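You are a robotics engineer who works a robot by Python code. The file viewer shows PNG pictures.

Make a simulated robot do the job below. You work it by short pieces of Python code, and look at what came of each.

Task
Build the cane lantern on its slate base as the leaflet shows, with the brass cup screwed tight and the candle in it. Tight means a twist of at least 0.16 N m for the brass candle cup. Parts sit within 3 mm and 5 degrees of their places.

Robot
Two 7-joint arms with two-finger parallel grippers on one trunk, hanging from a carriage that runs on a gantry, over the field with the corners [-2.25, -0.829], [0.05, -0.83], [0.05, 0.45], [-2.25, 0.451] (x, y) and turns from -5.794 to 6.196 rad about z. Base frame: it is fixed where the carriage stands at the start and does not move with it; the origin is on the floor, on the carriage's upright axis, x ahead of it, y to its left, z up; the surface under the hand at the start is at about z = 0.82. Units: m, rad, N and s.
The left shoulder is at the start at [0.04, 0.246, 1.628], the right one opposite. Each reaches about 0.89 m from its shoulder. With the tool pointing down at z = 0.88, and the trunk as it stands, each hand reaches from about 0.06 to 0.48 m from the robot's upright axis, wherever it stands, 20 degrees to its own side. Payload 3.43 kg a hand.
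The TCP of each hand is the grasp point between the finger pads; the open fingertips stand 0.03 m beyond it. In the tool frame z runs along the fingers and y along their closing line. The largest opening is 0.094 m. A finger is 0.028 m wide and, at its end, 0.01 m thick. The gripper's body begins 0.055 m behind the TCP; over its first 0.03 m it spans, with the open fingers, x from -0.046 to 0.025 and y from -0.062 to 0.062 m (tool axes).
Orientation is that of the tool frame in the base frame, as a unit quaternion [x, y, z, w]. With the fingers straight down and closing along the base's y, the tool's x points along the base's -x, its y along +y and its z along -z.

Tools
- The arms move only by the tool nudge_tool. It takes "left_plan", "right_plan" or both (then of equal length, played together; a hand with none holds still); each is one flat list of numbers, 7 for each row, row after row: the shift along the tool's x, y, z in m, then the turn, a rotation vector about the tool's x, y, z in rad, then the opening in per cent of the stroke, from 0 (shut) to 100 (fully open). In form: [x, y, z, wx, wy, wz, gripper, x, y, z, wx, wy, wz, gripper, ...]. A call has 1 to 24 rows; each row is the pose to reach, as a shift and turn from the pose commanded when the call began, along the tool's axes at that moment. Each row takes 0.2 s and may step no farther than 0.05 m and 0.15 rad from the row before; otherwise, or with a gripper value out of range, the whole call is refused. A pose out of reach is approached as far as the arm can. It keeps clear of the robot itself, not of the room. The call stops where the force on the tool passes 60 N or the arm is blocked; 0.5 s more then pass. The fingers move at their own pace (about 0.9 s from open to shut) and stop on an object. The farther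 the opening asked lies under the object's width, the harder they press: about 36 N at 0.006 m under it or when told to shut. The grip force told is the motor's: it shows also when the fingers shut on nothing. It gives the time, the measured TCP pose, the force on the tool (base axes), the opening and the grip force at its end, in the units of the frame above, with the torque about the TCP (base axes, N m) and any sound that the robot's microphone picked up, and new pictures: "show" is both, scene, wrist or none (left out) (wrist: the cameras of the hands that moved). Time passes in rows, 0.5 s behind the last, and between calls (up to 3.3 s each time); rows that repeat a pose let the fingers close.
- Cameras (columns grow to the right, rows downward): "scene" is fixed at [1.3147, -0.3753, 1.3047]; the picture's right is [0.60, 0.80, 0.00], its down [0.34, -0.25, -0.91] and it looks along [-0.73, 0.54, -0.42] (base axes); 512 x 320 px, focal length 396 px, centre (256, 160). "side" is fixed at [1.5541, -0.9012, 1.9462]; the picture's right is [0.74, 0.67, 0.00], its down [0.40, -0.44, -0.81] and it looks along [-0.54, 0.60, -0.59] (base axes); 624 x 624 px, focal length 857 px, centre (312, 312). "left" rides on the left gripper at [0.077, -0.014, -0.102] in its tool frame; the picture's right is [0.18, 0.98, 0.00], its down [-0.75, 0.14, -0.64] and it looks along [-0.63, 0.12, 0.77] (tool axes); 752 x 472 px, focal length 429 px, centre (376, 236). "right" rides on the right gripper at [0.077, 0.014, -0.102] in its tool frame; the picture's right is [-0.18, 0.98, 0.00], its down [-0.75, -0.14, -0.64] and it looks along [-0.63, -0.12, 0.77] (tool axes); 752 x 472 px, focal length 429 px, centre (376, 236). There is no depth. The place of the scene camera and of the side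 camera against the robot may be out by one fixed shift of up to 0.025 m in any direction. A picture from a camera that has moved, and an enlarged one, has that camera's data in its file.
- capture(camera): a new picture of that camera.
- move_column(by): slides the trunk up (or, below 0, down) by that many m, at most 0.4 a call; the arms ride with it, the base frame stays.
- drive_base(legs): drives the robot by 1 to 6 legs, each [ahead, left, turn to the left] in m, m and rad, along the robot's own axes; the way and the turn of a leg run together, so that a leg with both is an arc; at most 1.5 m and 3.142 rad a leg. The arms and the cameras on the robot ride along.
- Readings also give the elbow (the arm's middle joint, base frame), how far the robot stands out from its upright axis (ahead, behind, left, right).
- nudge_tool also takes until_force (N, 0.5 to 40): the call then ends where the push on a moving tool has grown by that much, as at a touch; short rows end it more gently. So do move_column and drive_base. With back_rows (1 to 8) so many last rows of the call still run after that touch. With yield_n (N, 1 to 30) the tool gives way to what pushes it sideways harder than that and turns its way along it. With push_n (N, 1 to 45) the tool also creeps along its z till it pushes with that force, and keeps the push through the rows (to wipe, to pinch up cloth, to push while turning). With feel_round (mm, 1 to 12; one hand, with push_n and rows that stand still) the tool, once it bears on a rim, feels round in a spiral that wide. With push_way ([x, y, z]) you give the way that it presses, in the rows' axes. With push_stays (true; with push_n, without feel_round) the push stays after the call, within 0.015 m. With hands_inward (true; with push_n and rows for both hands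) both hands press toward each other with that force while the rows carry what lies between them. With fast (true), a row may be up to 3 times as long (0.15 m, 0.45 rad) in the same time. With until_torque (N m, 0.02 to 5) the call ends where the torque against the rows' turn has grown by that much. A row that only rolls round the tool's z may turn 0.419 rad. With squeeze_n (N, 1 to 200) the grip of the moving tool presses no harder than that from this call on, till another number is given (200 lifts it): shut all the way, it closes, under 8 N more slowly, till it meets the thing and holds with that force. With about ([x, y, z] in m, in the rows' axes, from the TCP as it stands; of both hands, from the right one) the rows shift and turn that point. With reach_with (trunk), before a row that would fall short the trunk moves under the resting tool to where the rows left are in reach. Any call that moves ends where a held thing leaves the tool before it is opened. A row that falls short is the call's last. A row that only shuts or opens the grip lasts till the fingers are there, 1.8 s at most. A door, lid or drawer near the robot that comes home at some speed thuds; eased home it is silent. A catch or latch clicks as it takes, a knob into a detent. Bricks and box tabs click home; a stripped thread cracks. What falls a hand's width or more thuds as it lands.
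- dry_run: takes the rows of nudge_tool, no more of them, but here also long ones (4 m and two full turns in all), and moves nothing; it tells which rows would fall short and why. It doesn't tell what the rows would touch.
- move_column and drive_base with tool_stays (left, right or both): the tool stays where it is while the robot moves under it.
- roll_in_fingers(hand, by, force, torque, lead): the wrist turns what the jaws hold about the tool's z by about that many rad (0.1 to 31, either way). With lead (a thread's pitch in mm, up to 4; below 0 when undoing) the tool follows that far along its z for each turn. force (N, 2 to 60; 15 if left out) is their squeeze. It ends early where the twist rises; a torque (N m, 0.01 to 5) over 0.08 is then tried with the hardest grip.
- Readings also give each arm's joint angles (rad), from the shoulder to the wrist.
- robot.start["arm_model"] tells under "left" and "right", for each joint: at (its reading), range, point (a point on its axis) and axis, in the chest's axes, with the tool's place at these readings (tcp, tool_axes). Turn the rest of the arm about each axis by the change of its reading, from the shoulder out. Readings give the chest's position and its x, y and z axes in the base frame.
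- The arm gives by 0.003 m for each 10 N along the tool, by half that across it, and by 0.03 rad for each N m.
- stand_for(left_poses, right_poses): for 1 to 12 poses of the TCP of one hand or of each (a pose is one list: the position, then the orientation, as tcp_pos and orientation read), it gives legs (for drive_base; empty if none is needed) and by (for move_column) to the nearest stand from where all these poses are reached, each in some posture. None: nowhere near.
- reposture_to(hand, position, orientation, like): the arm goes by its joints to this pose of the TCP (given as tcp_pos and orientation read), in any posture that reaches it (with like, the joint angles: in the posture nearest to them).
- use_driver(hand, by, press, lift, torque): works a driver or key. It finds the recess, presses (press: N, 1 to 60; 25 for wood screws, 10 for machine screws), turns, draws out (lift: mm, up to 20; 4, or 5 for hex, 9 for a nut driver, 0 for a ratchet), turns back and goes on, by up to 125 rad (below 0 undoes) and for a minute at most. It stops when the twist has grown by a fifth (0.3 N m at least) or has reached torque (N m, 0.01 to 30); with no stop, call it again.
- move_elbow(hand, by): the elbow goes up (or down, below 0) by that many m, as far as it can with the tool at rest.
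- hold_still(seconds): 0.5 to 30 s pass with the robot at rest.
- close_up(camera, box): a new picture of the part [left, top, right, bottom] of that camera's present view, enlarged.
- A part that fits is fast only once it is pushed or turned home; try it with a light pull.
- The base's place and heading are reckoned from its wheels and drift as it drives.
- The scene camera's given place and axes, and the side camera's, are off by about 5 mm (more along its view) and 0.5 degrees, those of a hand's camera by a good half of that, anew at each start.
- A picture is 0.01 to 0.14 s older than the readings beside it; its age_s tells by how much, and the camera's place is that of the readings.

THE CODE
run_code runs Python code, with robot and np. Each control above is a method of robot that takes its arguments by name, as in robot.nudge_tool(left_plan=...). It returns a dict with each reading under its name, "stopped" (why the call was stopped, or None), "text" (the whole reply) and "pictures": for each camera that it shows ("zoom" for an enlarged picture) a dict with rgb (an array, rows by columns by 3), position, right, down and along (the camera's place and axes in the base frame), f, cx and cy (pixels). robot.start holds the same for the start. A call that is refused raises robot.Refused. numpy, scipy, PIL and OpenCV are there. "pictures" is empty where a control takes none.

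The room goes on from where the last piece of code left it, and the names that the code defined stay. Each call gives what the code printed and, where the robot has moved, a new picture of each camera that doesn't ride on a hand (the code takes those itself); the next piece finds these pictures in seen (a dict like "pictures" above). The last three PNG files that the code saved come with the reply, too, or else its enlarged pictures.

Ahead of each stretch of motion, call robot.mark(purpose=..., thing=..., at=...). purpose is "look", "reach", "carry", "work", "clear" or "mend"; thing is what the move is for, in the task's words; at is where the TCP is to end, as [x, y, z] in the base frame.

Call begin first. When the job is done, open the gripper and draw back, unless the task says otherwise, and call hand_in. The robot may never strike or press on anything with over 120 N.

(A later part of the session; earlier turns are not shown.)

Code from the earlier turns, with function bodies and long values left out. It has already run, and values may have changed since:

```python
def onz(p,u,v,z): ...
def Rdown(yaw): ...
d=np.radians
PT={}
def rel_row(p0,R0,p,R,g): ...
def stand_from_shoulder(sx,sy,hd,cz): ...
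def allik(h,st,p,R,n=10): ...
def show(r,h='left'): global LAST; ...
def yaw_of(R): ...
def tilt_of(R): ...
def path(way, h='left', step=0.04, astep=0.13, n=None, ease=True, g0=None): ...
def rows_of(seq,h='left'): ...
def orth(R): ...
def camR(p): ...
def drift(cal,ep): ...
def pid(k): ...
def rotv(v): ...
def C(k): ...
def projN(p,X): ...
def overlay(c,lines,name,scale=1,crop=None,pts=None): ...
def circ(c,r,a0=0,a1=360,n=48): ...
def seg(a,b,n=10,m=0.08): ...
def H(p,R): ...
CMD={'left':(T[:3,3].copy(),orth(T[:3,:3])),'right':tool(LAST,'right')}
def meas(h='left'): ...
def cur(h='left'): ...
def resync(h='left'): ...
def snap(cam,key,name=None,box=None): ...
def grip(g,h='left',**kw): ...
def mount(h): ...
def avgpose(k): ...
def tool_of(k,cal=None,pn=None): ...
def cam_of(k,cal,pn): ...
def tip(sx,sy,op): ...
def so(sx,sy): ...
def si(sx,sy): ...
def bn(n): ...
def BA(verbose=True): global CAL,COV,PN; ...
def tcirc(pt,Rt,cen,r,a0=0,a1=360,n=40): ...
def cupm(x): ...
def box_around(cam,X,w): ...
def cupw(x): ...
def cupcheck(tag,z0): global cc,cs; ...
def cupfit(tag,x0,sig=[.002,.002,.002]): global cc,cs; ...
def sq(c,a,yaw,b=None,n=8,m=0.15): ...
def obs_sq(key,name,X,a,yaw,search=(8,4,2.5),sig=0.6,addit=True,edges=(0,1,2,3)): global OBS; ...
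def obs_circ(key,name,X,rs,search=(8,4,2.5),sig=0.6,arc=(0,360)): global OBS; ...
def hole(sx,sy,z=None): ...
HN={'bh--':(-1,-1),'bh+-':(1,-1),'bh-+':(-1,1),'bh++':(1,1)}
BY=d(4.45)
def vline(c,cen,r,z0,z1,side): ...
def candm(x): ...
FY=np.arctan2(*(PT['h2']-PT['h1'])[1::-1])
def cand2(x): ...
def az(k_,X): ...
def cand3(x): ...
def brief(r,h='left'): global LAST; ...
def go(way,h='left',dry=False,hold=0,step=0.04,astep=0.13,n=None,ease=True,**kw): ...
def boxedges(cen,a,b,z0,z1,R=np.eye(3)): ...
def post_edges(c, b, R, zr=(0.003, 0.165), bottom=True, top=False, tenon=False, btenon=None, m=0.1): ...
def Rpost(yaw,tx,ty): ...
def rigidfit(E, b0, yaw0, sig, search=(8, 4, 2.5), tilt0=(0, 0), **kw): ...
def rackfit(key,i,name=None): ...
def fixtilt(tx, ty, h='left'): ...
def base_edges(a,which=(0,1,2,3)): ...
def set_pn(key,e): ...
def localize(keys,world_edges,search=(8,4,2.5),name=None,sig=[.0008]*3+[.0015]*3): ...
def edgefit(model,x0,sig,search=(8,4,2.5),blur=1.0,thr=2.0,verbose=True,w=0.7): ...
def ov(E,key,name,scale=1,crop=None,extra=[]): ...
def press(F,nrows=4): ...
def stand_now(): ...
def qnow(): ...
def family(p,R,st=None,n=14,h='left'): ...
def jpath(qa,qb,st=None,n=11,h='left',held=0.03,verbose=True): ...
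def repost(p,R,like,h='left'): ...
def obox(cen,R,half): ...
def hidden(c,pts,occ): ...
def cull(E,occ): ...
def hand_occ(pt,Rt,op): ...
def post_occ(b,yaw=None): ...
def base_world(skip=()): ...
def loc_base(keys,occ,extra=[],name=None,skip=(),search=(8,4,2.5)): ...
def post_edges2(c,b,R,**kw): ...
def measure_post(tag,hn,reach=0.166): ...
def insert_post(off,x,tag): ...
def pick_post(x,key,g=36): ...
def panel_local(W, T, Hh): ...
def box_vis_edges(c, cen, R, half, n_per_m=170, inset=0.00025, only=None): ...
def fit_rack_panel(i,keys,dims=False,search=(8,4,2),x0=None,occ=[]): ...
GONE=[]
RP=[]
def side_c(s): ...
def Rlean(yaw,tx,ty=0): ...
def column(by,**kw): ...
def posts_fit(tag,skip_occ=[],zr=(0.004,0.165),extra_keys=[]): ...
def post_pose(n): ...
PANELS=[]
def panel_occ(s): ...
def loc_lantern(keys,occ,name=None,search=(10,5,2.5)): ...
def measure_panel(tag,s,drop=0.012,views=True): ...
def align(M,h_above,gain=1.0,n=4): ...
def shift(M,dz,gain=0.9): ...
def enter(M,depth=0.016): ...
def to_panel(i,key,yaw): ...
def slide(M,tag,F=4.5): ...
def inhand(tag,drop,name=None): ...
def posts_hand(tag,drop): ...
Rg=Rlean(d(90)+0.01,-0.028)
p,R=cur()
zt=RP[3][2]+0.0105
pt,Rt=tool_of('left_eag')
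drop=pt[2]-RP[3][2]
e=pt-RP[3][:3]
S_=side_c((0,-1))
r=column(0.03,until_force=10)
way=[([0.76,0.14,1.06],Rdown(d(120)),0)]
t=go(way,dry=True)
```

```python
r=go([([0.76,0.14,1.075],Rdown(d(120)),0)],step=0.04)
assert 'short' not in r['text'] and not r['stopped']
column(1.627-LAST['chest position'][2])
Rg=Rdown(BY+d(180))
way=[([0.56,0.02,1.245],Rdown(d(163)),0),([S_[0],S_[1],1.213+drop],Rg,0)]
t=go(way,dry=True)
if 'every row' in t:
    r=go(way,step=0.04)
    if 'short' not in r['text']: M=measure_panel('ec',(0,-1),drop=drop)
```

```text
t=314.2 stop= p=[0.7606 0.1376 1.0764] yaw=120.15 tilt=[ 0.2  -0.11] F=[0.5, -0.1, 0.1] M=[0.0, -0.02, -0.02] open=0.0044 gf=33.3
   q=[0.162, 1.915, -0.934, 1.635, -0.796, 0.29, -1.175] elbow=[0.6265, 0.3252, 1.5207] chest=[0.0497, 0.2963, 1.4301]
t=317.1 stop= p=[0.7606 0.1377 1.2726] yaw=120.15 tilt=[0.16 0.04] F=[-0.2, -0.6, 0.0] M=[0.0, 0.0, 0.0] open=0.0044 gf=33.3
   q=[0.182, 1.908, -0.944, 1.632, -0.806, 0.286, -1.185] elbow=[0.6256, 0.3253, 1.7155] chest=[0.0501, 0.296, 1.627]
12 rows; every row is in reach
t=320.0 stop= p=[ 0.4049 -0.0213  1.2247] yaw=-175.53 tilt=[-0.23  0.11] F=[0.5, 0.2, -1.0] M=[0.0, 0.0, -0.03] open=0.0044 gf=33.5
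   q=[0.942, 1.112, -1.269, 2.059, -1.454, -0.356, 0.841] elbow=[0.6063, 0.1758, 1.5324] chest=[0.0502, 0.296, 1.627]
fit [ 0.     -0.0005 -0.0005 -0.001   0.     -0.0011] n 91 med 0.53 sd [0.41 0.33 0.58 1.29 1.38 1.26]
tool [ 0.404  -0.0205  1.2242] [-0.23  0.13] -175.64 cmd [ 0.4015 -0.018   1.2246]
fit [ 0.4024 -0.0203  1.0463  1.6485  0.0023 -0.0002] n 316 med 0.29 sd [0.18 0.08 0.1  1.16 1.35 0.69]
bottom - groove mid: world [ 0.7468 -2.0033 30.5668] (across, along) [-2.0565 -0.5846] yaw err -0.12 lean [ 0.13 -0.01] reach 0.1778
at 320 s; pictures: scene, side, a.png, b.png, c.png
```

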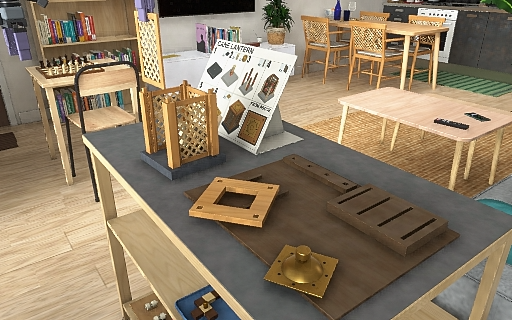

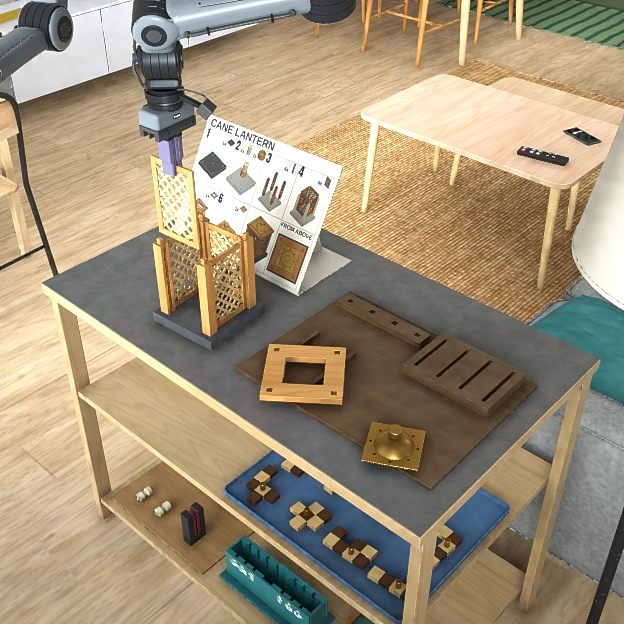

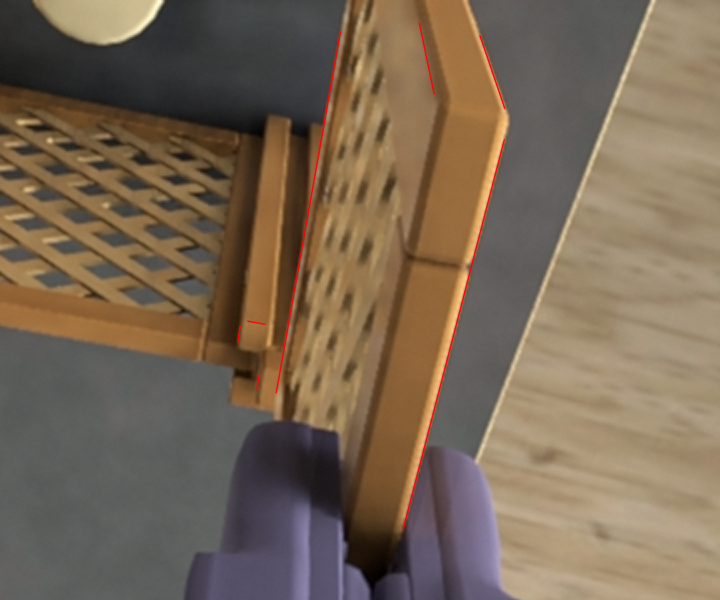

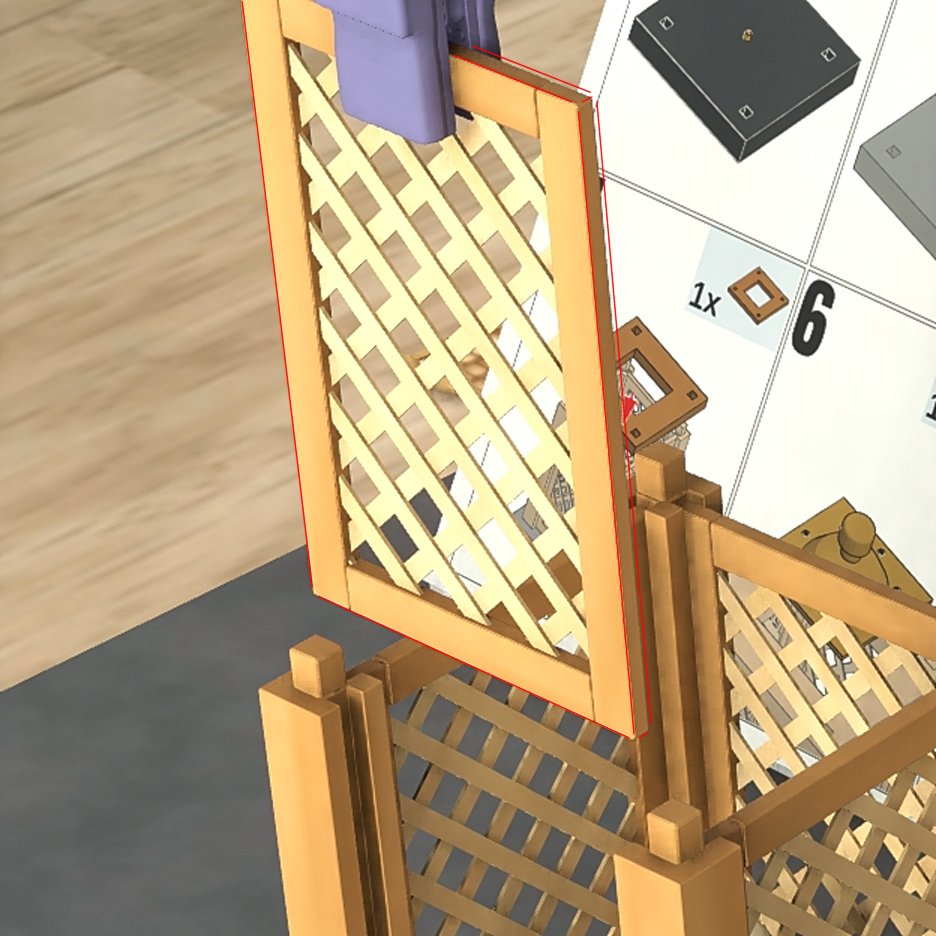

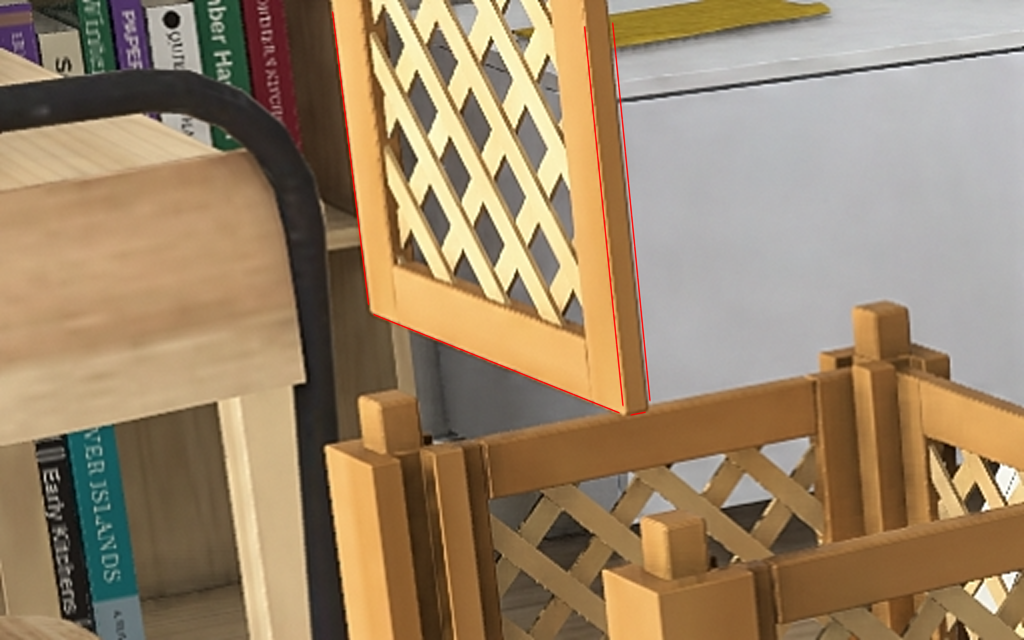

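```python
PNT=0.0061
shift(M,0.016,gain=0.9)
M=measure_panel('ed',(0,-1),drop=0.0098)
```

```text
t=321.1 stop= p=[ 0.4029 -0.0193  1.209 ] yaw=-175.53 tilt=[ 0.23 -0.11] F=[0.6, 0.3, -0.4] M=[0.06, -0.03, 0.0] open=0.0044 gf=33.0
   q=[1.0, 1.11, -1.396, 2.044, -1.374, -0.377, 0.831] elbow=[0.6044, 0.1717, 1.535] chest=[0.0491, 0.296, 1.6266]
fit [ 0.0004 -0.0004 -0.0005 -0.0009 -0.     -0.0008] n 84 med 0.43 sd [0.4  0.31 0.56 1.3  1.39 1.34]
tool [ 0.4027 -0.0193  1.2088] [ 0.23 -0.14] -175.6 cmd [ 0.4009 -0.0162  1.2086]
fit [ 0.4025 -0.0198  1.0308  1.6487 -0.0049  0.0033] n 333 med 0.25 sd [0.18 0.07 0.1  1.12 1.33 0.64]
bottom - groove mid: world [ 0.8319 -1.5078 15.0044] (across, along) [-1.5694 -0.7089] yaw err -0.12 lean [-0.28  0.19] reach 0.1781
at 321 s; pictures: scene, side, a.png, b.png, c.png
```

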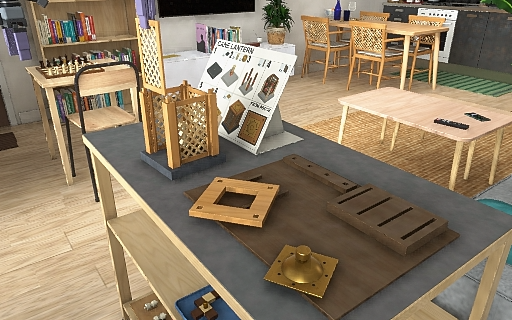

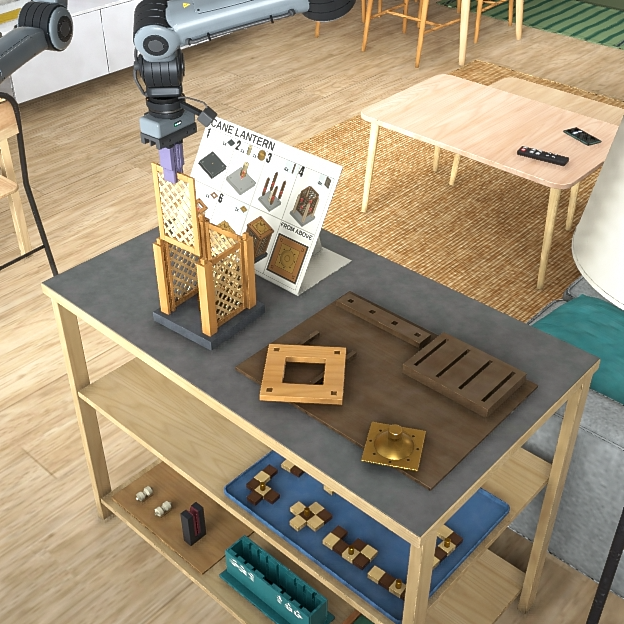

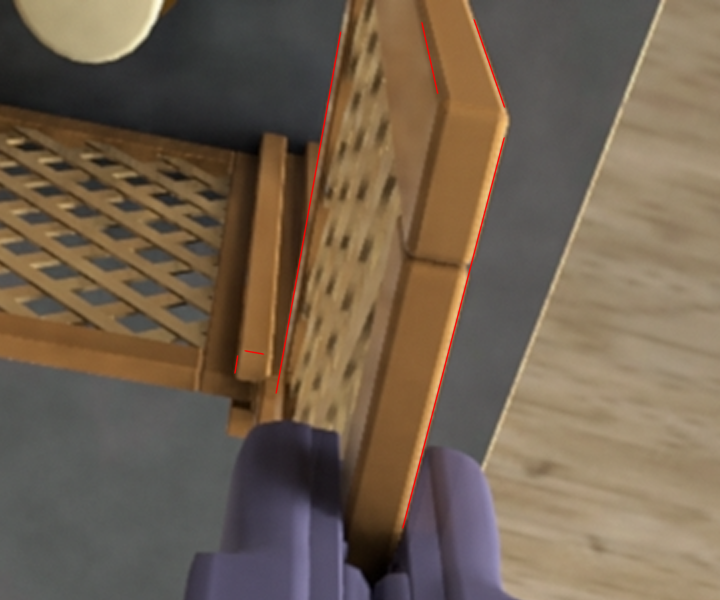

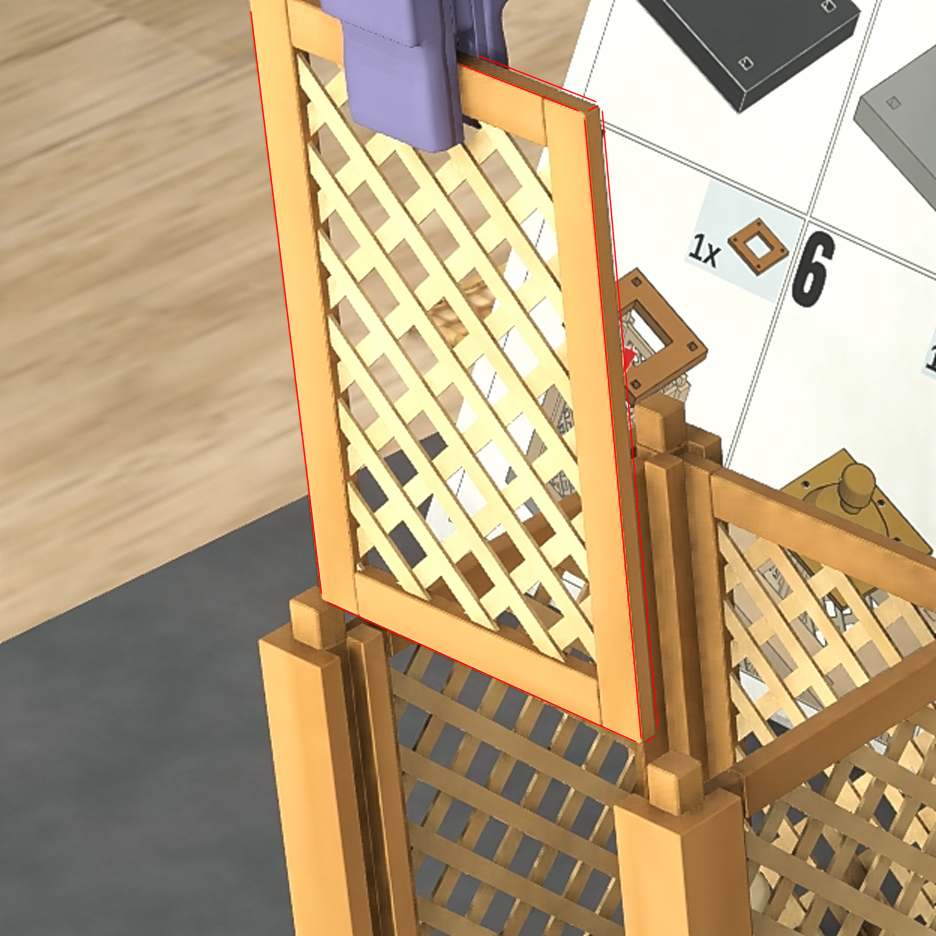

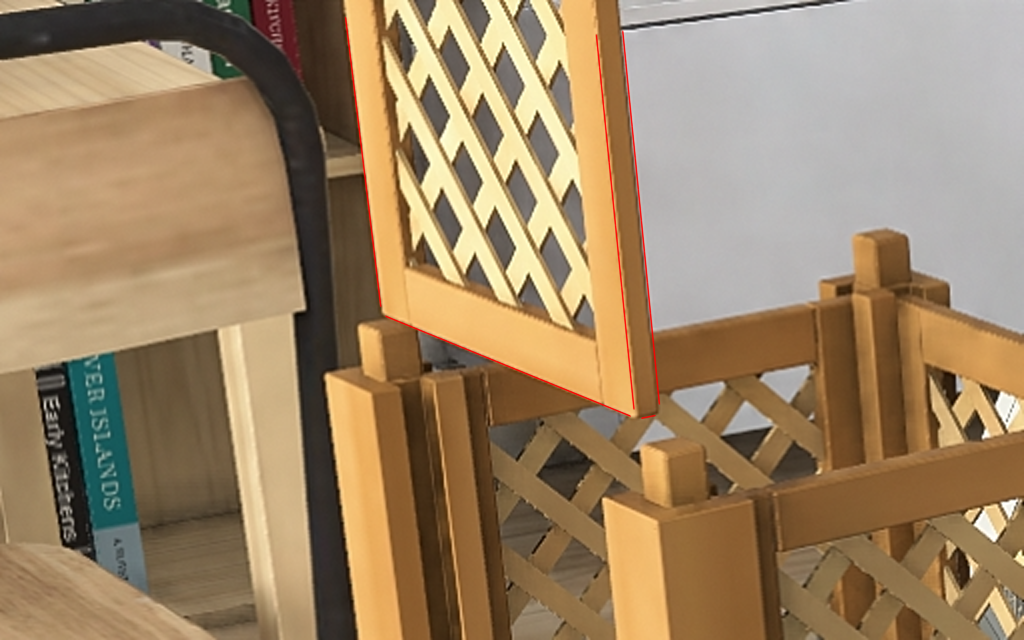

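```python
shift(M,0.008,gain=0.95)
M=measure_panel('ee',(0,-1),drop=0.0100,views=False)
```

```text
t=322.1 stop= p=[ 0.403  -0.0174  1.1994] yaw=-175.53 tilt=[ 0.23 -0.11] F=[1.0, -0.5, -0.5] M=[-0.01, 0.03, -0.02] open=0.0044 gf=33.4
   q=[1.04, 1.108, -1.477, 2.032, -1.321, -0.379, 0.819] elbow=[0.6045, 0.1624, 1.5396] chest=[0.0494, 0.2962, 1.629]
fit [ 0.0009 -0.0011 -0.0001 -0.0004 -0.0003 -0.0001] n 83 med 0.3 sd [0.38 0.31 0.55 1.29 1.39 1.22]
tool [ 0.4029 -0.0178  1.1995] [ 0.22 -0.12] -175.5 cmd [ 0.4001 -0.0148  1.2006]
fit [ 0.4022 -0.0183  1.0221  1.6491 -0.0023  0.0041] n 311 med 0.26 sd [0.18 0.07 0.11 1.16 1.44 0.63]
bottom - groove mid: world [ 0.4951 -0.0592  6.3196] (across, along) [-0.0985 -0.4888] yaw err -0.09 lean [-0.13  0.23] reach 0.1774
at 322 s; pictures: scene, side, 452_zoom.png, 453_zoom.png, 454_zoom.png
```

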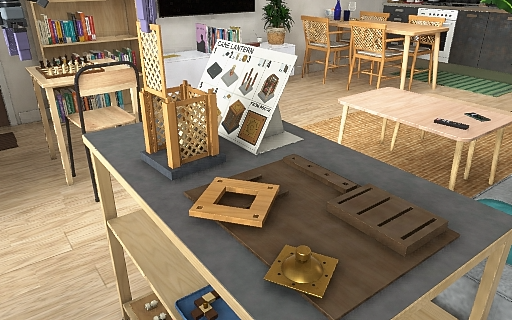

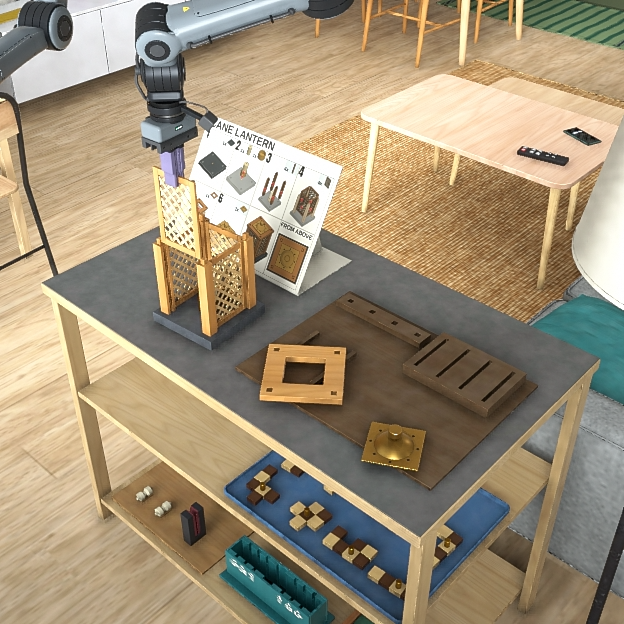

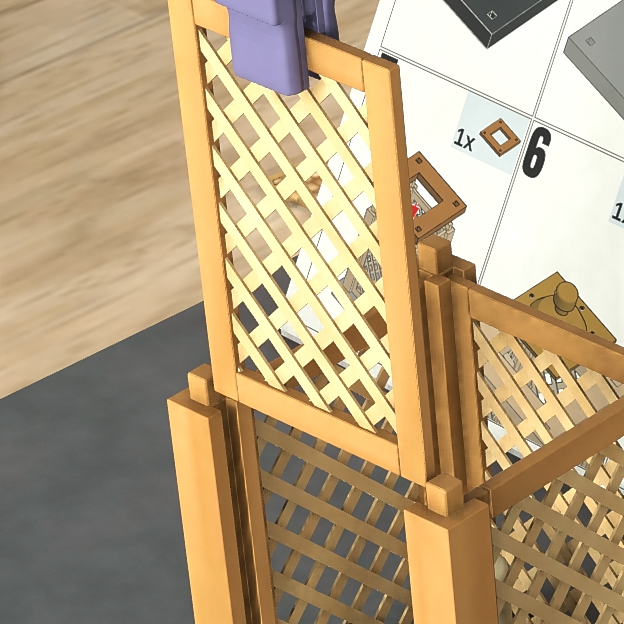

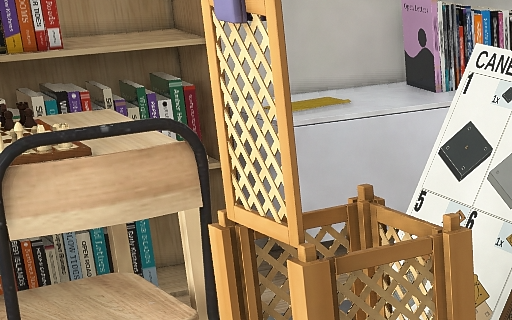

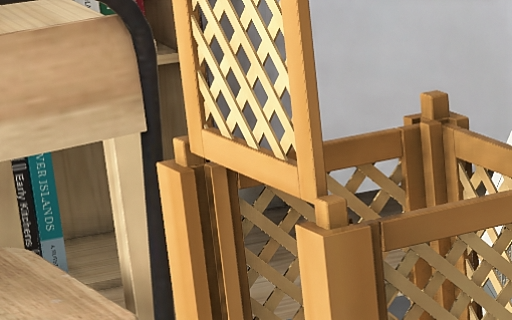

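```python
left=slide(M,'ef',F=4)
```

```text
t=333.6 stop=the force on the tool changed by as much as was asked; the commanded pose is now the measured one p=[ 0.4034 -0.0188  1.0237] yaw=-175.53 tilt=[ 0.23 -0.11] F=[0.5, -0.4, 0.1] M=[0.06, 0.01, -0.02] open=0.0044 gf=33.2
   q=[1.047, 1.108, -1.482, 2.032, -1.323, -0.375, 0.822] elbow=[0.6081, 0.1673, 1.3629] chest=[0.0504, 0.297, 1.4509]
    ['stopped: the force on the tool changed by as much as was asked; the commanded pose is now the measured one']
above slate 0.9918294009555462
at 334 s; pictures: scene, side, c.png, b.png
```

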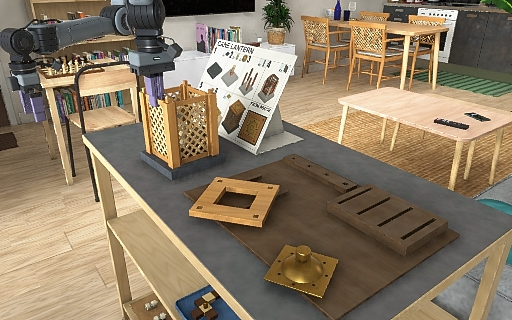

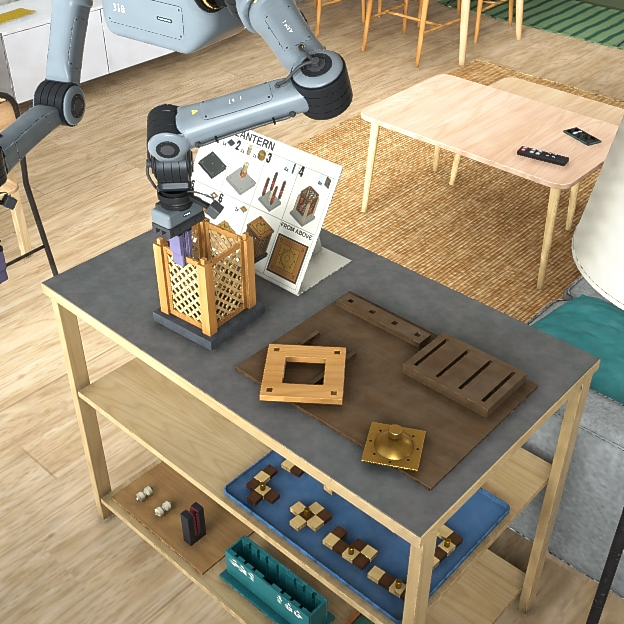

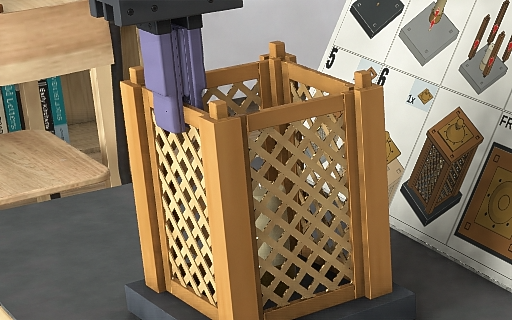

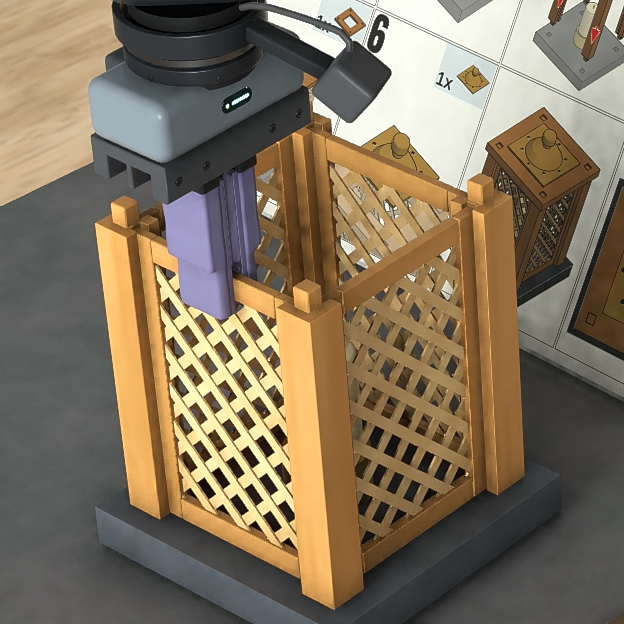

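```python
PANELS.append((0,-1))
cs=C('side_frame');cr=C('left_z')
print('rail1',onz(cs,422,128,0.838),onz(cs,163,297,0.838),'rail2',onz(cs,600,224,0.838))
ca=C('left_ac');print(onz(ca,238,152,0.838),onz(ca,348,172,0.838))
FO,FI,FT,FH=0.155,0.0795,0.0125,0.0114
def frame_edges(c,cen,R,FO=None,FI=None,FH=None,FT=None,pitch=0.122):
    # cen: centre of the top face
    FO=FO or globals()['FO'];FI=FI or globals()['FI'];FH=FH or globals()['FH'];FT=FT or globals()['FT']
    out=[L-[0,0,FT/2] for L in box_vis_edges(c,cen-R@[0,0,FT/2],R,[FO/2,FO/2,FT/2],n_per_m=200)]
    out+=sq([0,0,0],FI,0,n=16,m=0.05)
    for sx,sy in HN.values(): out+=sq([sx*pitch/2,sy*pitch/2,0],FH,0,n=5,m=0.2)
    return out
snap('side','side_fr',None,[245,320,365,420]);snap('scene','scene_fr',None,[183,168,287,233])
FC=np.mean([PT[n] for n in('h1','h2','h3','h4')],0);print(FC)
keys=['side_fr','scene_fr','left_a2'];snap_=None
EL=[(C(k),frame_edges(C(k),FC,Rpost(FY,0,0))) for k in keys]
def fm(x):
    R=Rpost(x[3],0,0);out=[]
    for c,Ls in EL:
        n=len(Ls)
        for i,L in enumerate(Ls):
            L=L.copy()
            if i<n-20: L[:,:2]*=x[4]/FO;L[:,2]*=x[7]/FT
            elif i<n-16: L[:,:2]*=x[5]/FI
            else:
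                cc_=np.sign(L[:,:2].mean(0))*0.061;L[:,:2]=cc_*x[8]/0.122+(L[:,:2]-cc_)*x[6]/FH
            out.append((c,x[:3]+L@R.T))
    return out
xf=edgefit(fm,[*FC,FY,FO,FI,FH,FT,0.122],[.002,.002,.002,.02,.002,.002,.001,.001,.001],search=(6,3,2))
ov(fm(xf),'side_fr','a.png',1.5)
```

```text
rail1 [0.619  0.1455 0.838 ] [ 0.6163 -0.0112  0.838 ] rail2 [0.7187 0.1468 0.838 ]
[0.6183 0.1517 0.838 ] [0.7157 0.1498 0.838 ]
[0.6931 0.0233 0.8505]
fit [0.6933 0.0233 0.8507 0.6616 0.1558 0.0803 0.0113 0.0132 0.1219] n 956 med 0.26 sd [0.06 0.06 0.07 0.64 0.09 0.14 0.12 0.12 0.12]
at 334 s; pictures: a.png
```

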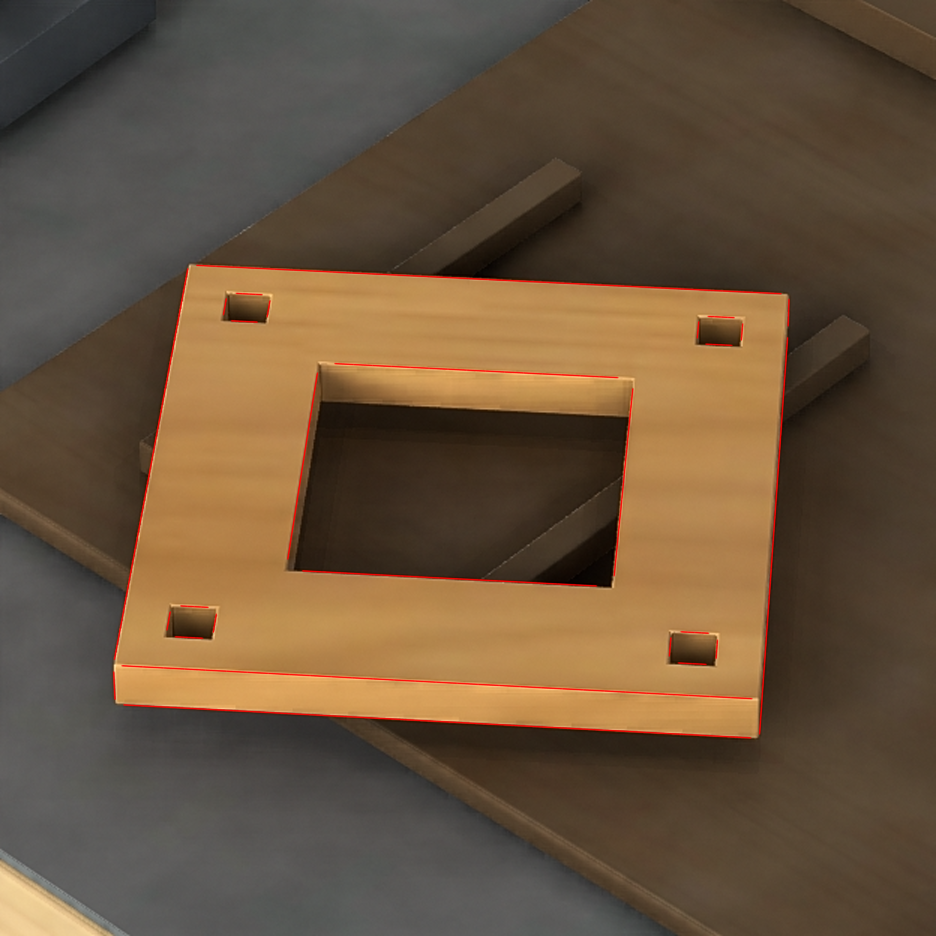

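```python
FO,FI,FT,FH=0.156,0.0803,0.013,0.0113;FC=xf[:3].copy();FY=xf[3]
robot.mark(purpose='clear',thing='cane panel',at=[0.403,-0.018,1.075])
grip(22)
CMD['left']=(meas()[0],Rdown(d(-175.55)));p,R=cur();fixtilt(0.1,-0.05)
nrm=np.array([-np.sin(FY),np.cos(FY),0]);alg=np.array([np.cos(FY),np.sin(FY),0])
GF=FC+0.059*nrm+0.003*alg;GF[2]=0.8645
Rg=Rdown(FY+np.pi)
robot.mark(purpose='reach',thing='top frame',at=list(map(float,GF)))
way=[(p+[0,0,0.05],R,24),([0.49,-0.012,1.08],Rdown(d(190)),35),([0.62,0.05,1.02],Rdown(d(210)),50),([GF[0],GF[1],0.925],Rg,53)]
t=go(way,dry=True)
if 'every row' in t:
    r=go(way)
    if 'short' not in r['text']:
        snap('left','left_fa','a.png');snap('left','left_fa2',None,[200,0,752,346])
        pt,Rt=tool_of('left_fa');print(pt,cur()[0],tilt_of(Rt),yaw_of(Rt))
        c=C('left_fa2');E=cull([(c,FC+L@Rpost(FY,0,0).T) for L in frame_edges(c,FC,Rpost(FY,0,0))],hand_occ(pt,Rt,0.05))
        x,E=rigidfit(E,FC,FY,[.003,.003,.001,.02,1e-4,1e-4],search=(10,5,2));print(x[:3]-FC,np.degrees(x[3]-FY))
        TOPS=posts_fit('fb',skip_occ=[panel_occ(s) for s in PANELS])
```

```text
t=334.3 stop= p=[ 0.4034 -0.0188  1.0237] yaw=-175.53 tilt=[ 0.23 -0.11] F=[-0.1, -0.1, 0.4] M=[-0.03, -0.03, 0.03] open=0.0207 gf=0.0
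   q=[1.047, 1.108, -1.482, 2.032, -1.323, -0.375, 0.822] elbow=[0.6081, 0.1673, 1.3629] chest=[0.0504, 0.297, 1.4509]
    ['left_mean force: [-0.07, 0.05, -0.16]']
13 rows; every row is in reach
t=337.4 stop= p=[0.6582 0.0723 0.9272] yaw=-142.30 tilt=[0.11 0.04] F=[-0.7, -0.9, 0.5] M=[-0.01, 0.02, -0.03] open=0.0498 gf=0.1
   q=[1.031, 1.424, -1.862, 1.532, -0.745, -0.051, 0.635] elbow=[0.6342, 0.2629, 1.4041] chest=[0.0492, 0.2965, 1.4522]
[0.6578 0.0738 0.9265] [0.6595 0.0717 0.925 ] [0.1348 0.0358] -142.29316354349095
fit [0.6932 0.0237 0.8516 0.6637 0.     0.    ] n 167 med 0.23 sd [0.07 0.09 0.13 1.02 0.1  0.1 ]
[-0.0001  0.0005  0.0009] 0.11836164119400362
bh-- top-hole [  0.6716  -0.2721 170.5844] yaw 5.31
bh+- top-hole [ -0.0657  -0.4507 170.3081] yaw 5.93
bh-+ top-hole [  1.0192  -0.039  170.6669] yaw 5.33
bh++ top-hole [  0.7227  -0.558  170.6553] yaw 5.97
at 337 s; pictures: scene, side, a.png, b.png, c.png
```

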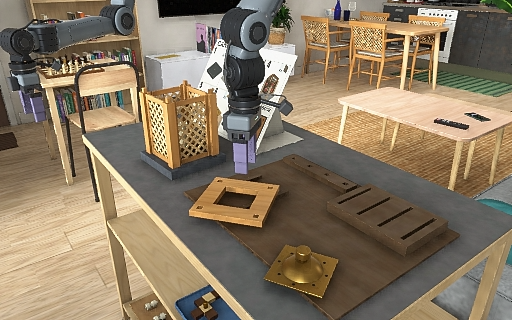

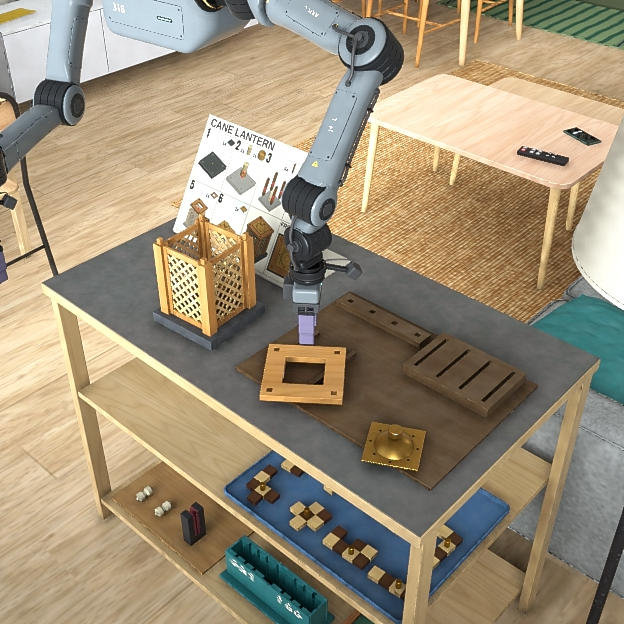

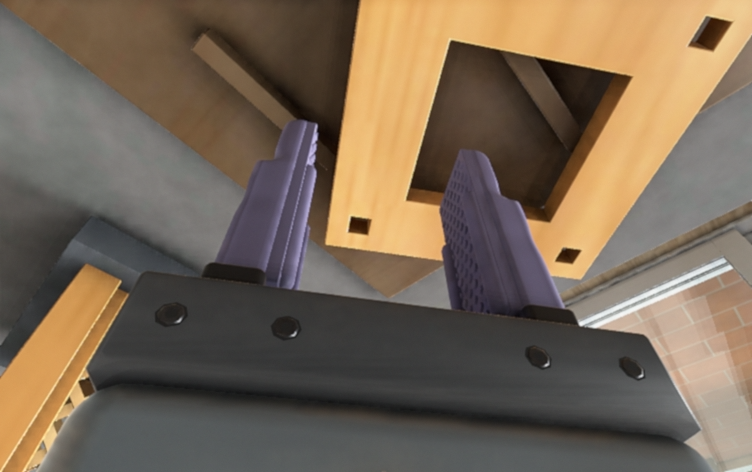

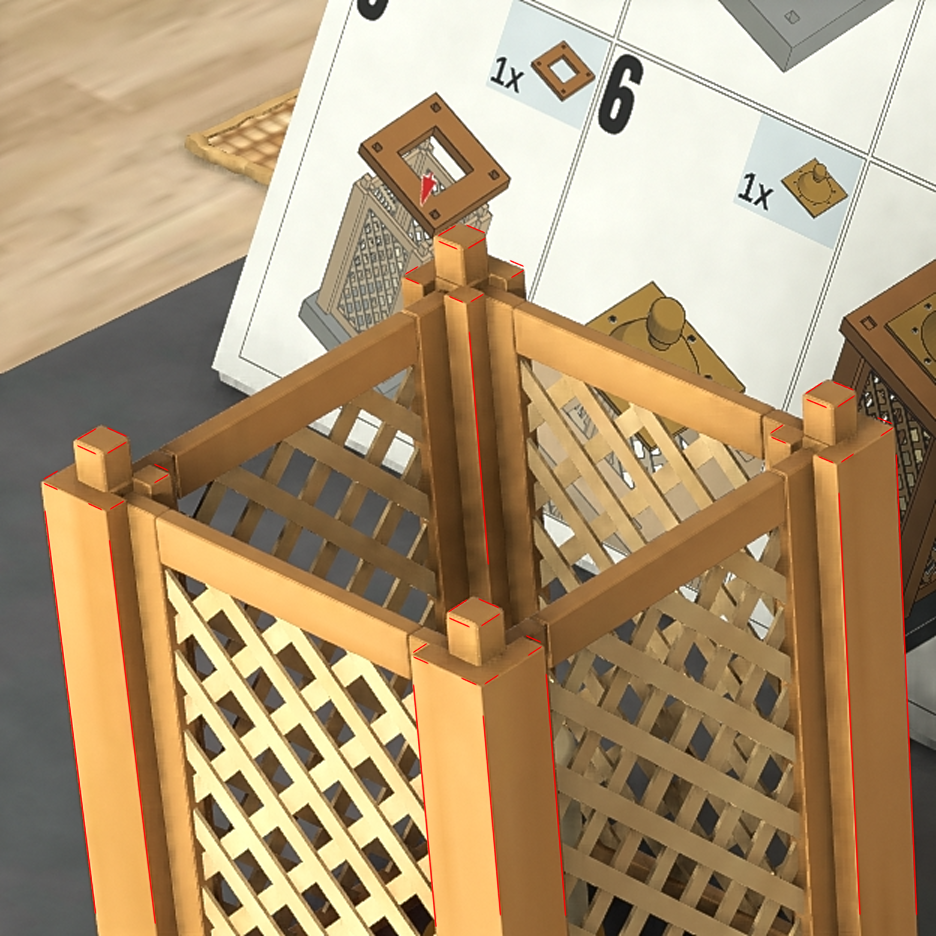

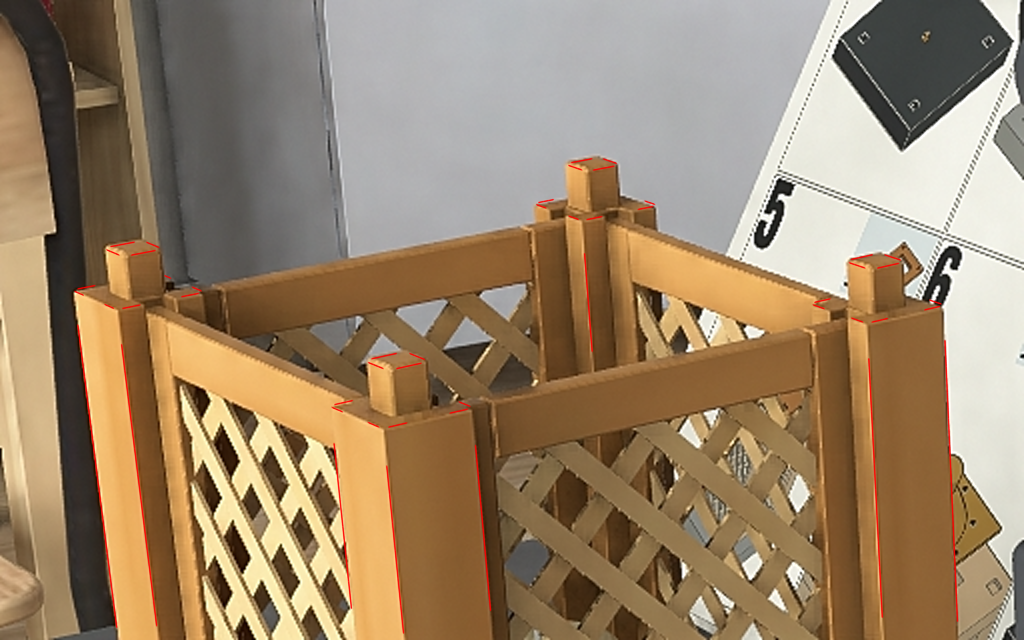

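```python
p,R=cur();tg=p+(GF+[0,0.0004,0.0005]-pt)
r=go([(np.array([tg[0],tg[1],0.885]),Rdown(FY+np.pi+0.003),52)],step=0.02,ease=False)
r=go([(tg,Rdown(FY+np.pi+0.003),52)],step=0.007,ease=False,until_force=4)
print((meas()[0]-GF)*1000)
assert not r['stopped']
grip(0,squeeze_n=200)
robot.mark(purpose='carry',thing='top frame',at=[0.4556,0.0444,1.043])
assert 0.033<LAST['left_opening']<0.041
column(1.626-LAST['chest position'][2])
snap('left','left_fc','a.png')
snap('side','side_fc','b.png',box_around('side',FC+[0,0,0.18],130));snap('scene','scene_fc','c.png',box_around('scene',FC+[0,0,0.18],130))
```

```text
t=338.8 stop= p=[0.6592 0.0693 0.886 ] yaw=-141.83 tilt=[0.03 0.25] F=[0.7, -0.5, 0.0] M=[-0.01, -0.03, 0.0] open=0.0489 gf=0.1
   q=[0.955, 1.321, -1.878, 1.405, -0.656, -0.014, 0.648] elbow=[0.6288, 0.2428, 1.3794] chest=[0.0491, 0.2965, 1.4522]
t=340.3 stop= p=[0.6602 0.0691 0.8648] yaw=-141.83 tilt=[0.03 0.25] F=[0.0, 0.0, -0.4] M=[-0.03, 0.02, -0.01] open=0.0489 gf=0.0
   q=[0.909, 1.269, -1.883, 1.335, -0.609, 0.009, 0.649] elbow=[0.621, 0.2295, 1.3647] chest=[0.0491, 0.2964, 1.4522]
[ 0.7425 -2.5552  0.3   ]
t=341.5 stop= p=[0.66   0.069  0.8648] yaw=-141.83 tilt=[0.03 0.25] F=[0.6, 1.0, 0.1] M=[0.07, 0.05, 0.0] open=0.0378 gf=35.3
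   q=[0.909, 1.269, -1.883, 1.335, -0.609, 0.007, 0.649] elbow=[0.6233, 0.2282, 1.366] chest=[0.0491, 0.2965, 1.4522]
    ['left_mean force: [-0.09, -0.19, 0.26]']
t=344.2 stop= p=[0.6604 0.07   1.0374] yaw=-141.93 tilt=[0.11 0.04] F=[0.1, -0.7, -2.1] M=[0.06, 0.05, 0.01] open=0.0378 gf=36.0
   q=[0.958, 1.274, -1.943, 1.353, -0.599, 0.007, 0.665] elbow=[0.6264, 0.2294, 1.5382] chest=[0.0497, 0.2961, 1.6221]
at 344 s; pictures: scene, side, a.png, b.png, c.png
```

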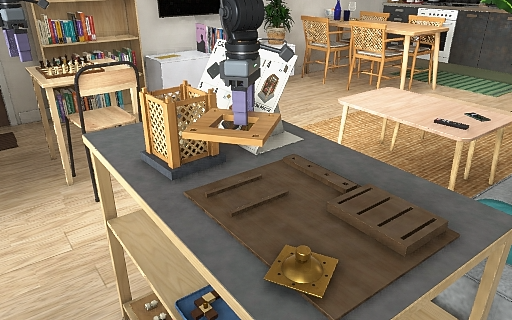

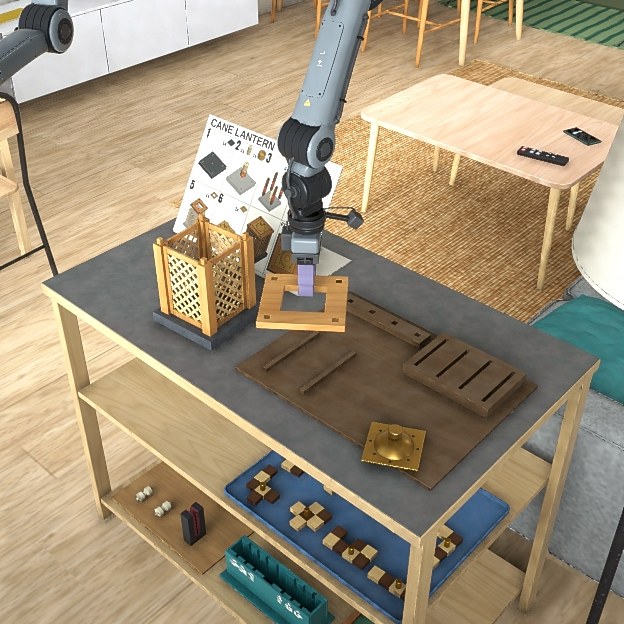

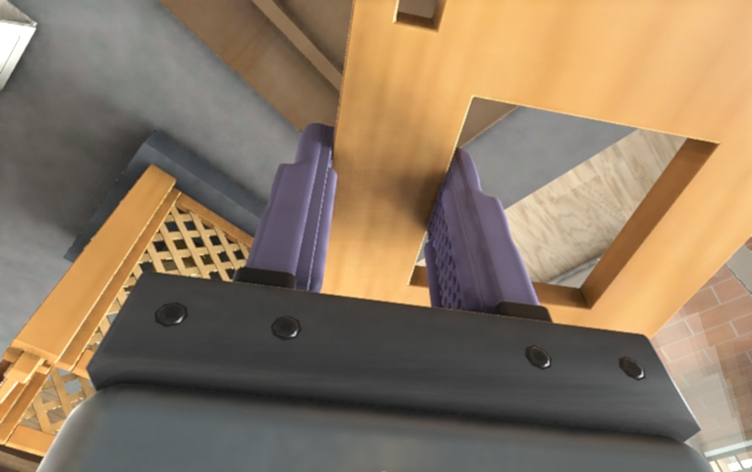

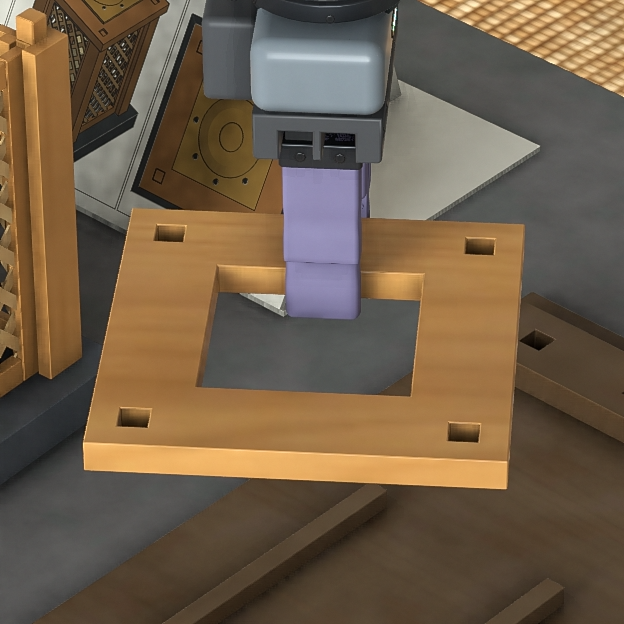

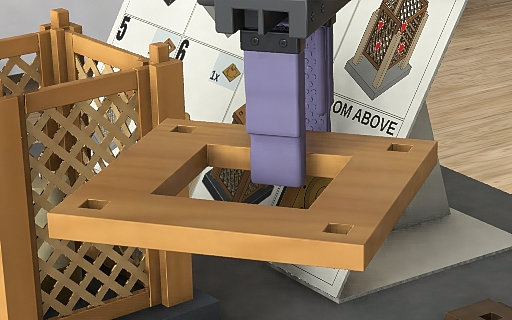

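```python
def fit_frame(keys,cen,R0,occ,sig=[.002,.002,.002,.01,.02,.02],search=(12,6,3,2)):
    yaw0=np.arctan2(R0[1,0],R0[0,0]);t0=tuple(R0[:2,2]);R0=Rpost(yaw0,*t0);E=[]
    for k in keys:
        c=C(k);E+=cull([(c,cen+L@R0.T) for L in frame_edges(c,cen,R0)],occ)
    return rigidfit(E,cen,yaw0,sig,search=search,tilt0=t0)
pt,Rt=tool_of('left_fc')
cen=pt+Rt@[-0.002,0.059,0.0142]
x,E=fit_frame(['left_fc','side_fc','scene_fc'],cen,Rpost(FY,0,0),hand_occ(pt,Rt,0.038))
print('in tool',(x[:3]-pt)@Rt,'yaw',np.degrees(x[3]),yaw_of(Rt),'lean',np.degrees(x[4:]),tilt_of(Rt))
FIN=((x[:3]-pt)@Rt,Rt.T@Rpost(*x[3:]))
ov(E,'left_fc','a.png');ov(E,'side_fc','b.png',1.5)
LC=np.mean([TOPS[n][0] for n in HN],0);print(LC)
```

```text
fit [ 0.6942  0.0223  1.0236  0.6648 -0.0023  0.0024] n 681 med 0.27 sd [0.06 0.06 0.05 0.81 0.82 0.81]
in tool [-0.0023  0.0596  0.014 ] yaw 38.08804927013653 -141.88622027860924 lean [-0.1305  0.1347] [0.1308 0.0069]
[0.3974 0.0425 1.0159]
at 344 s; pictures: a.png, b.png
```

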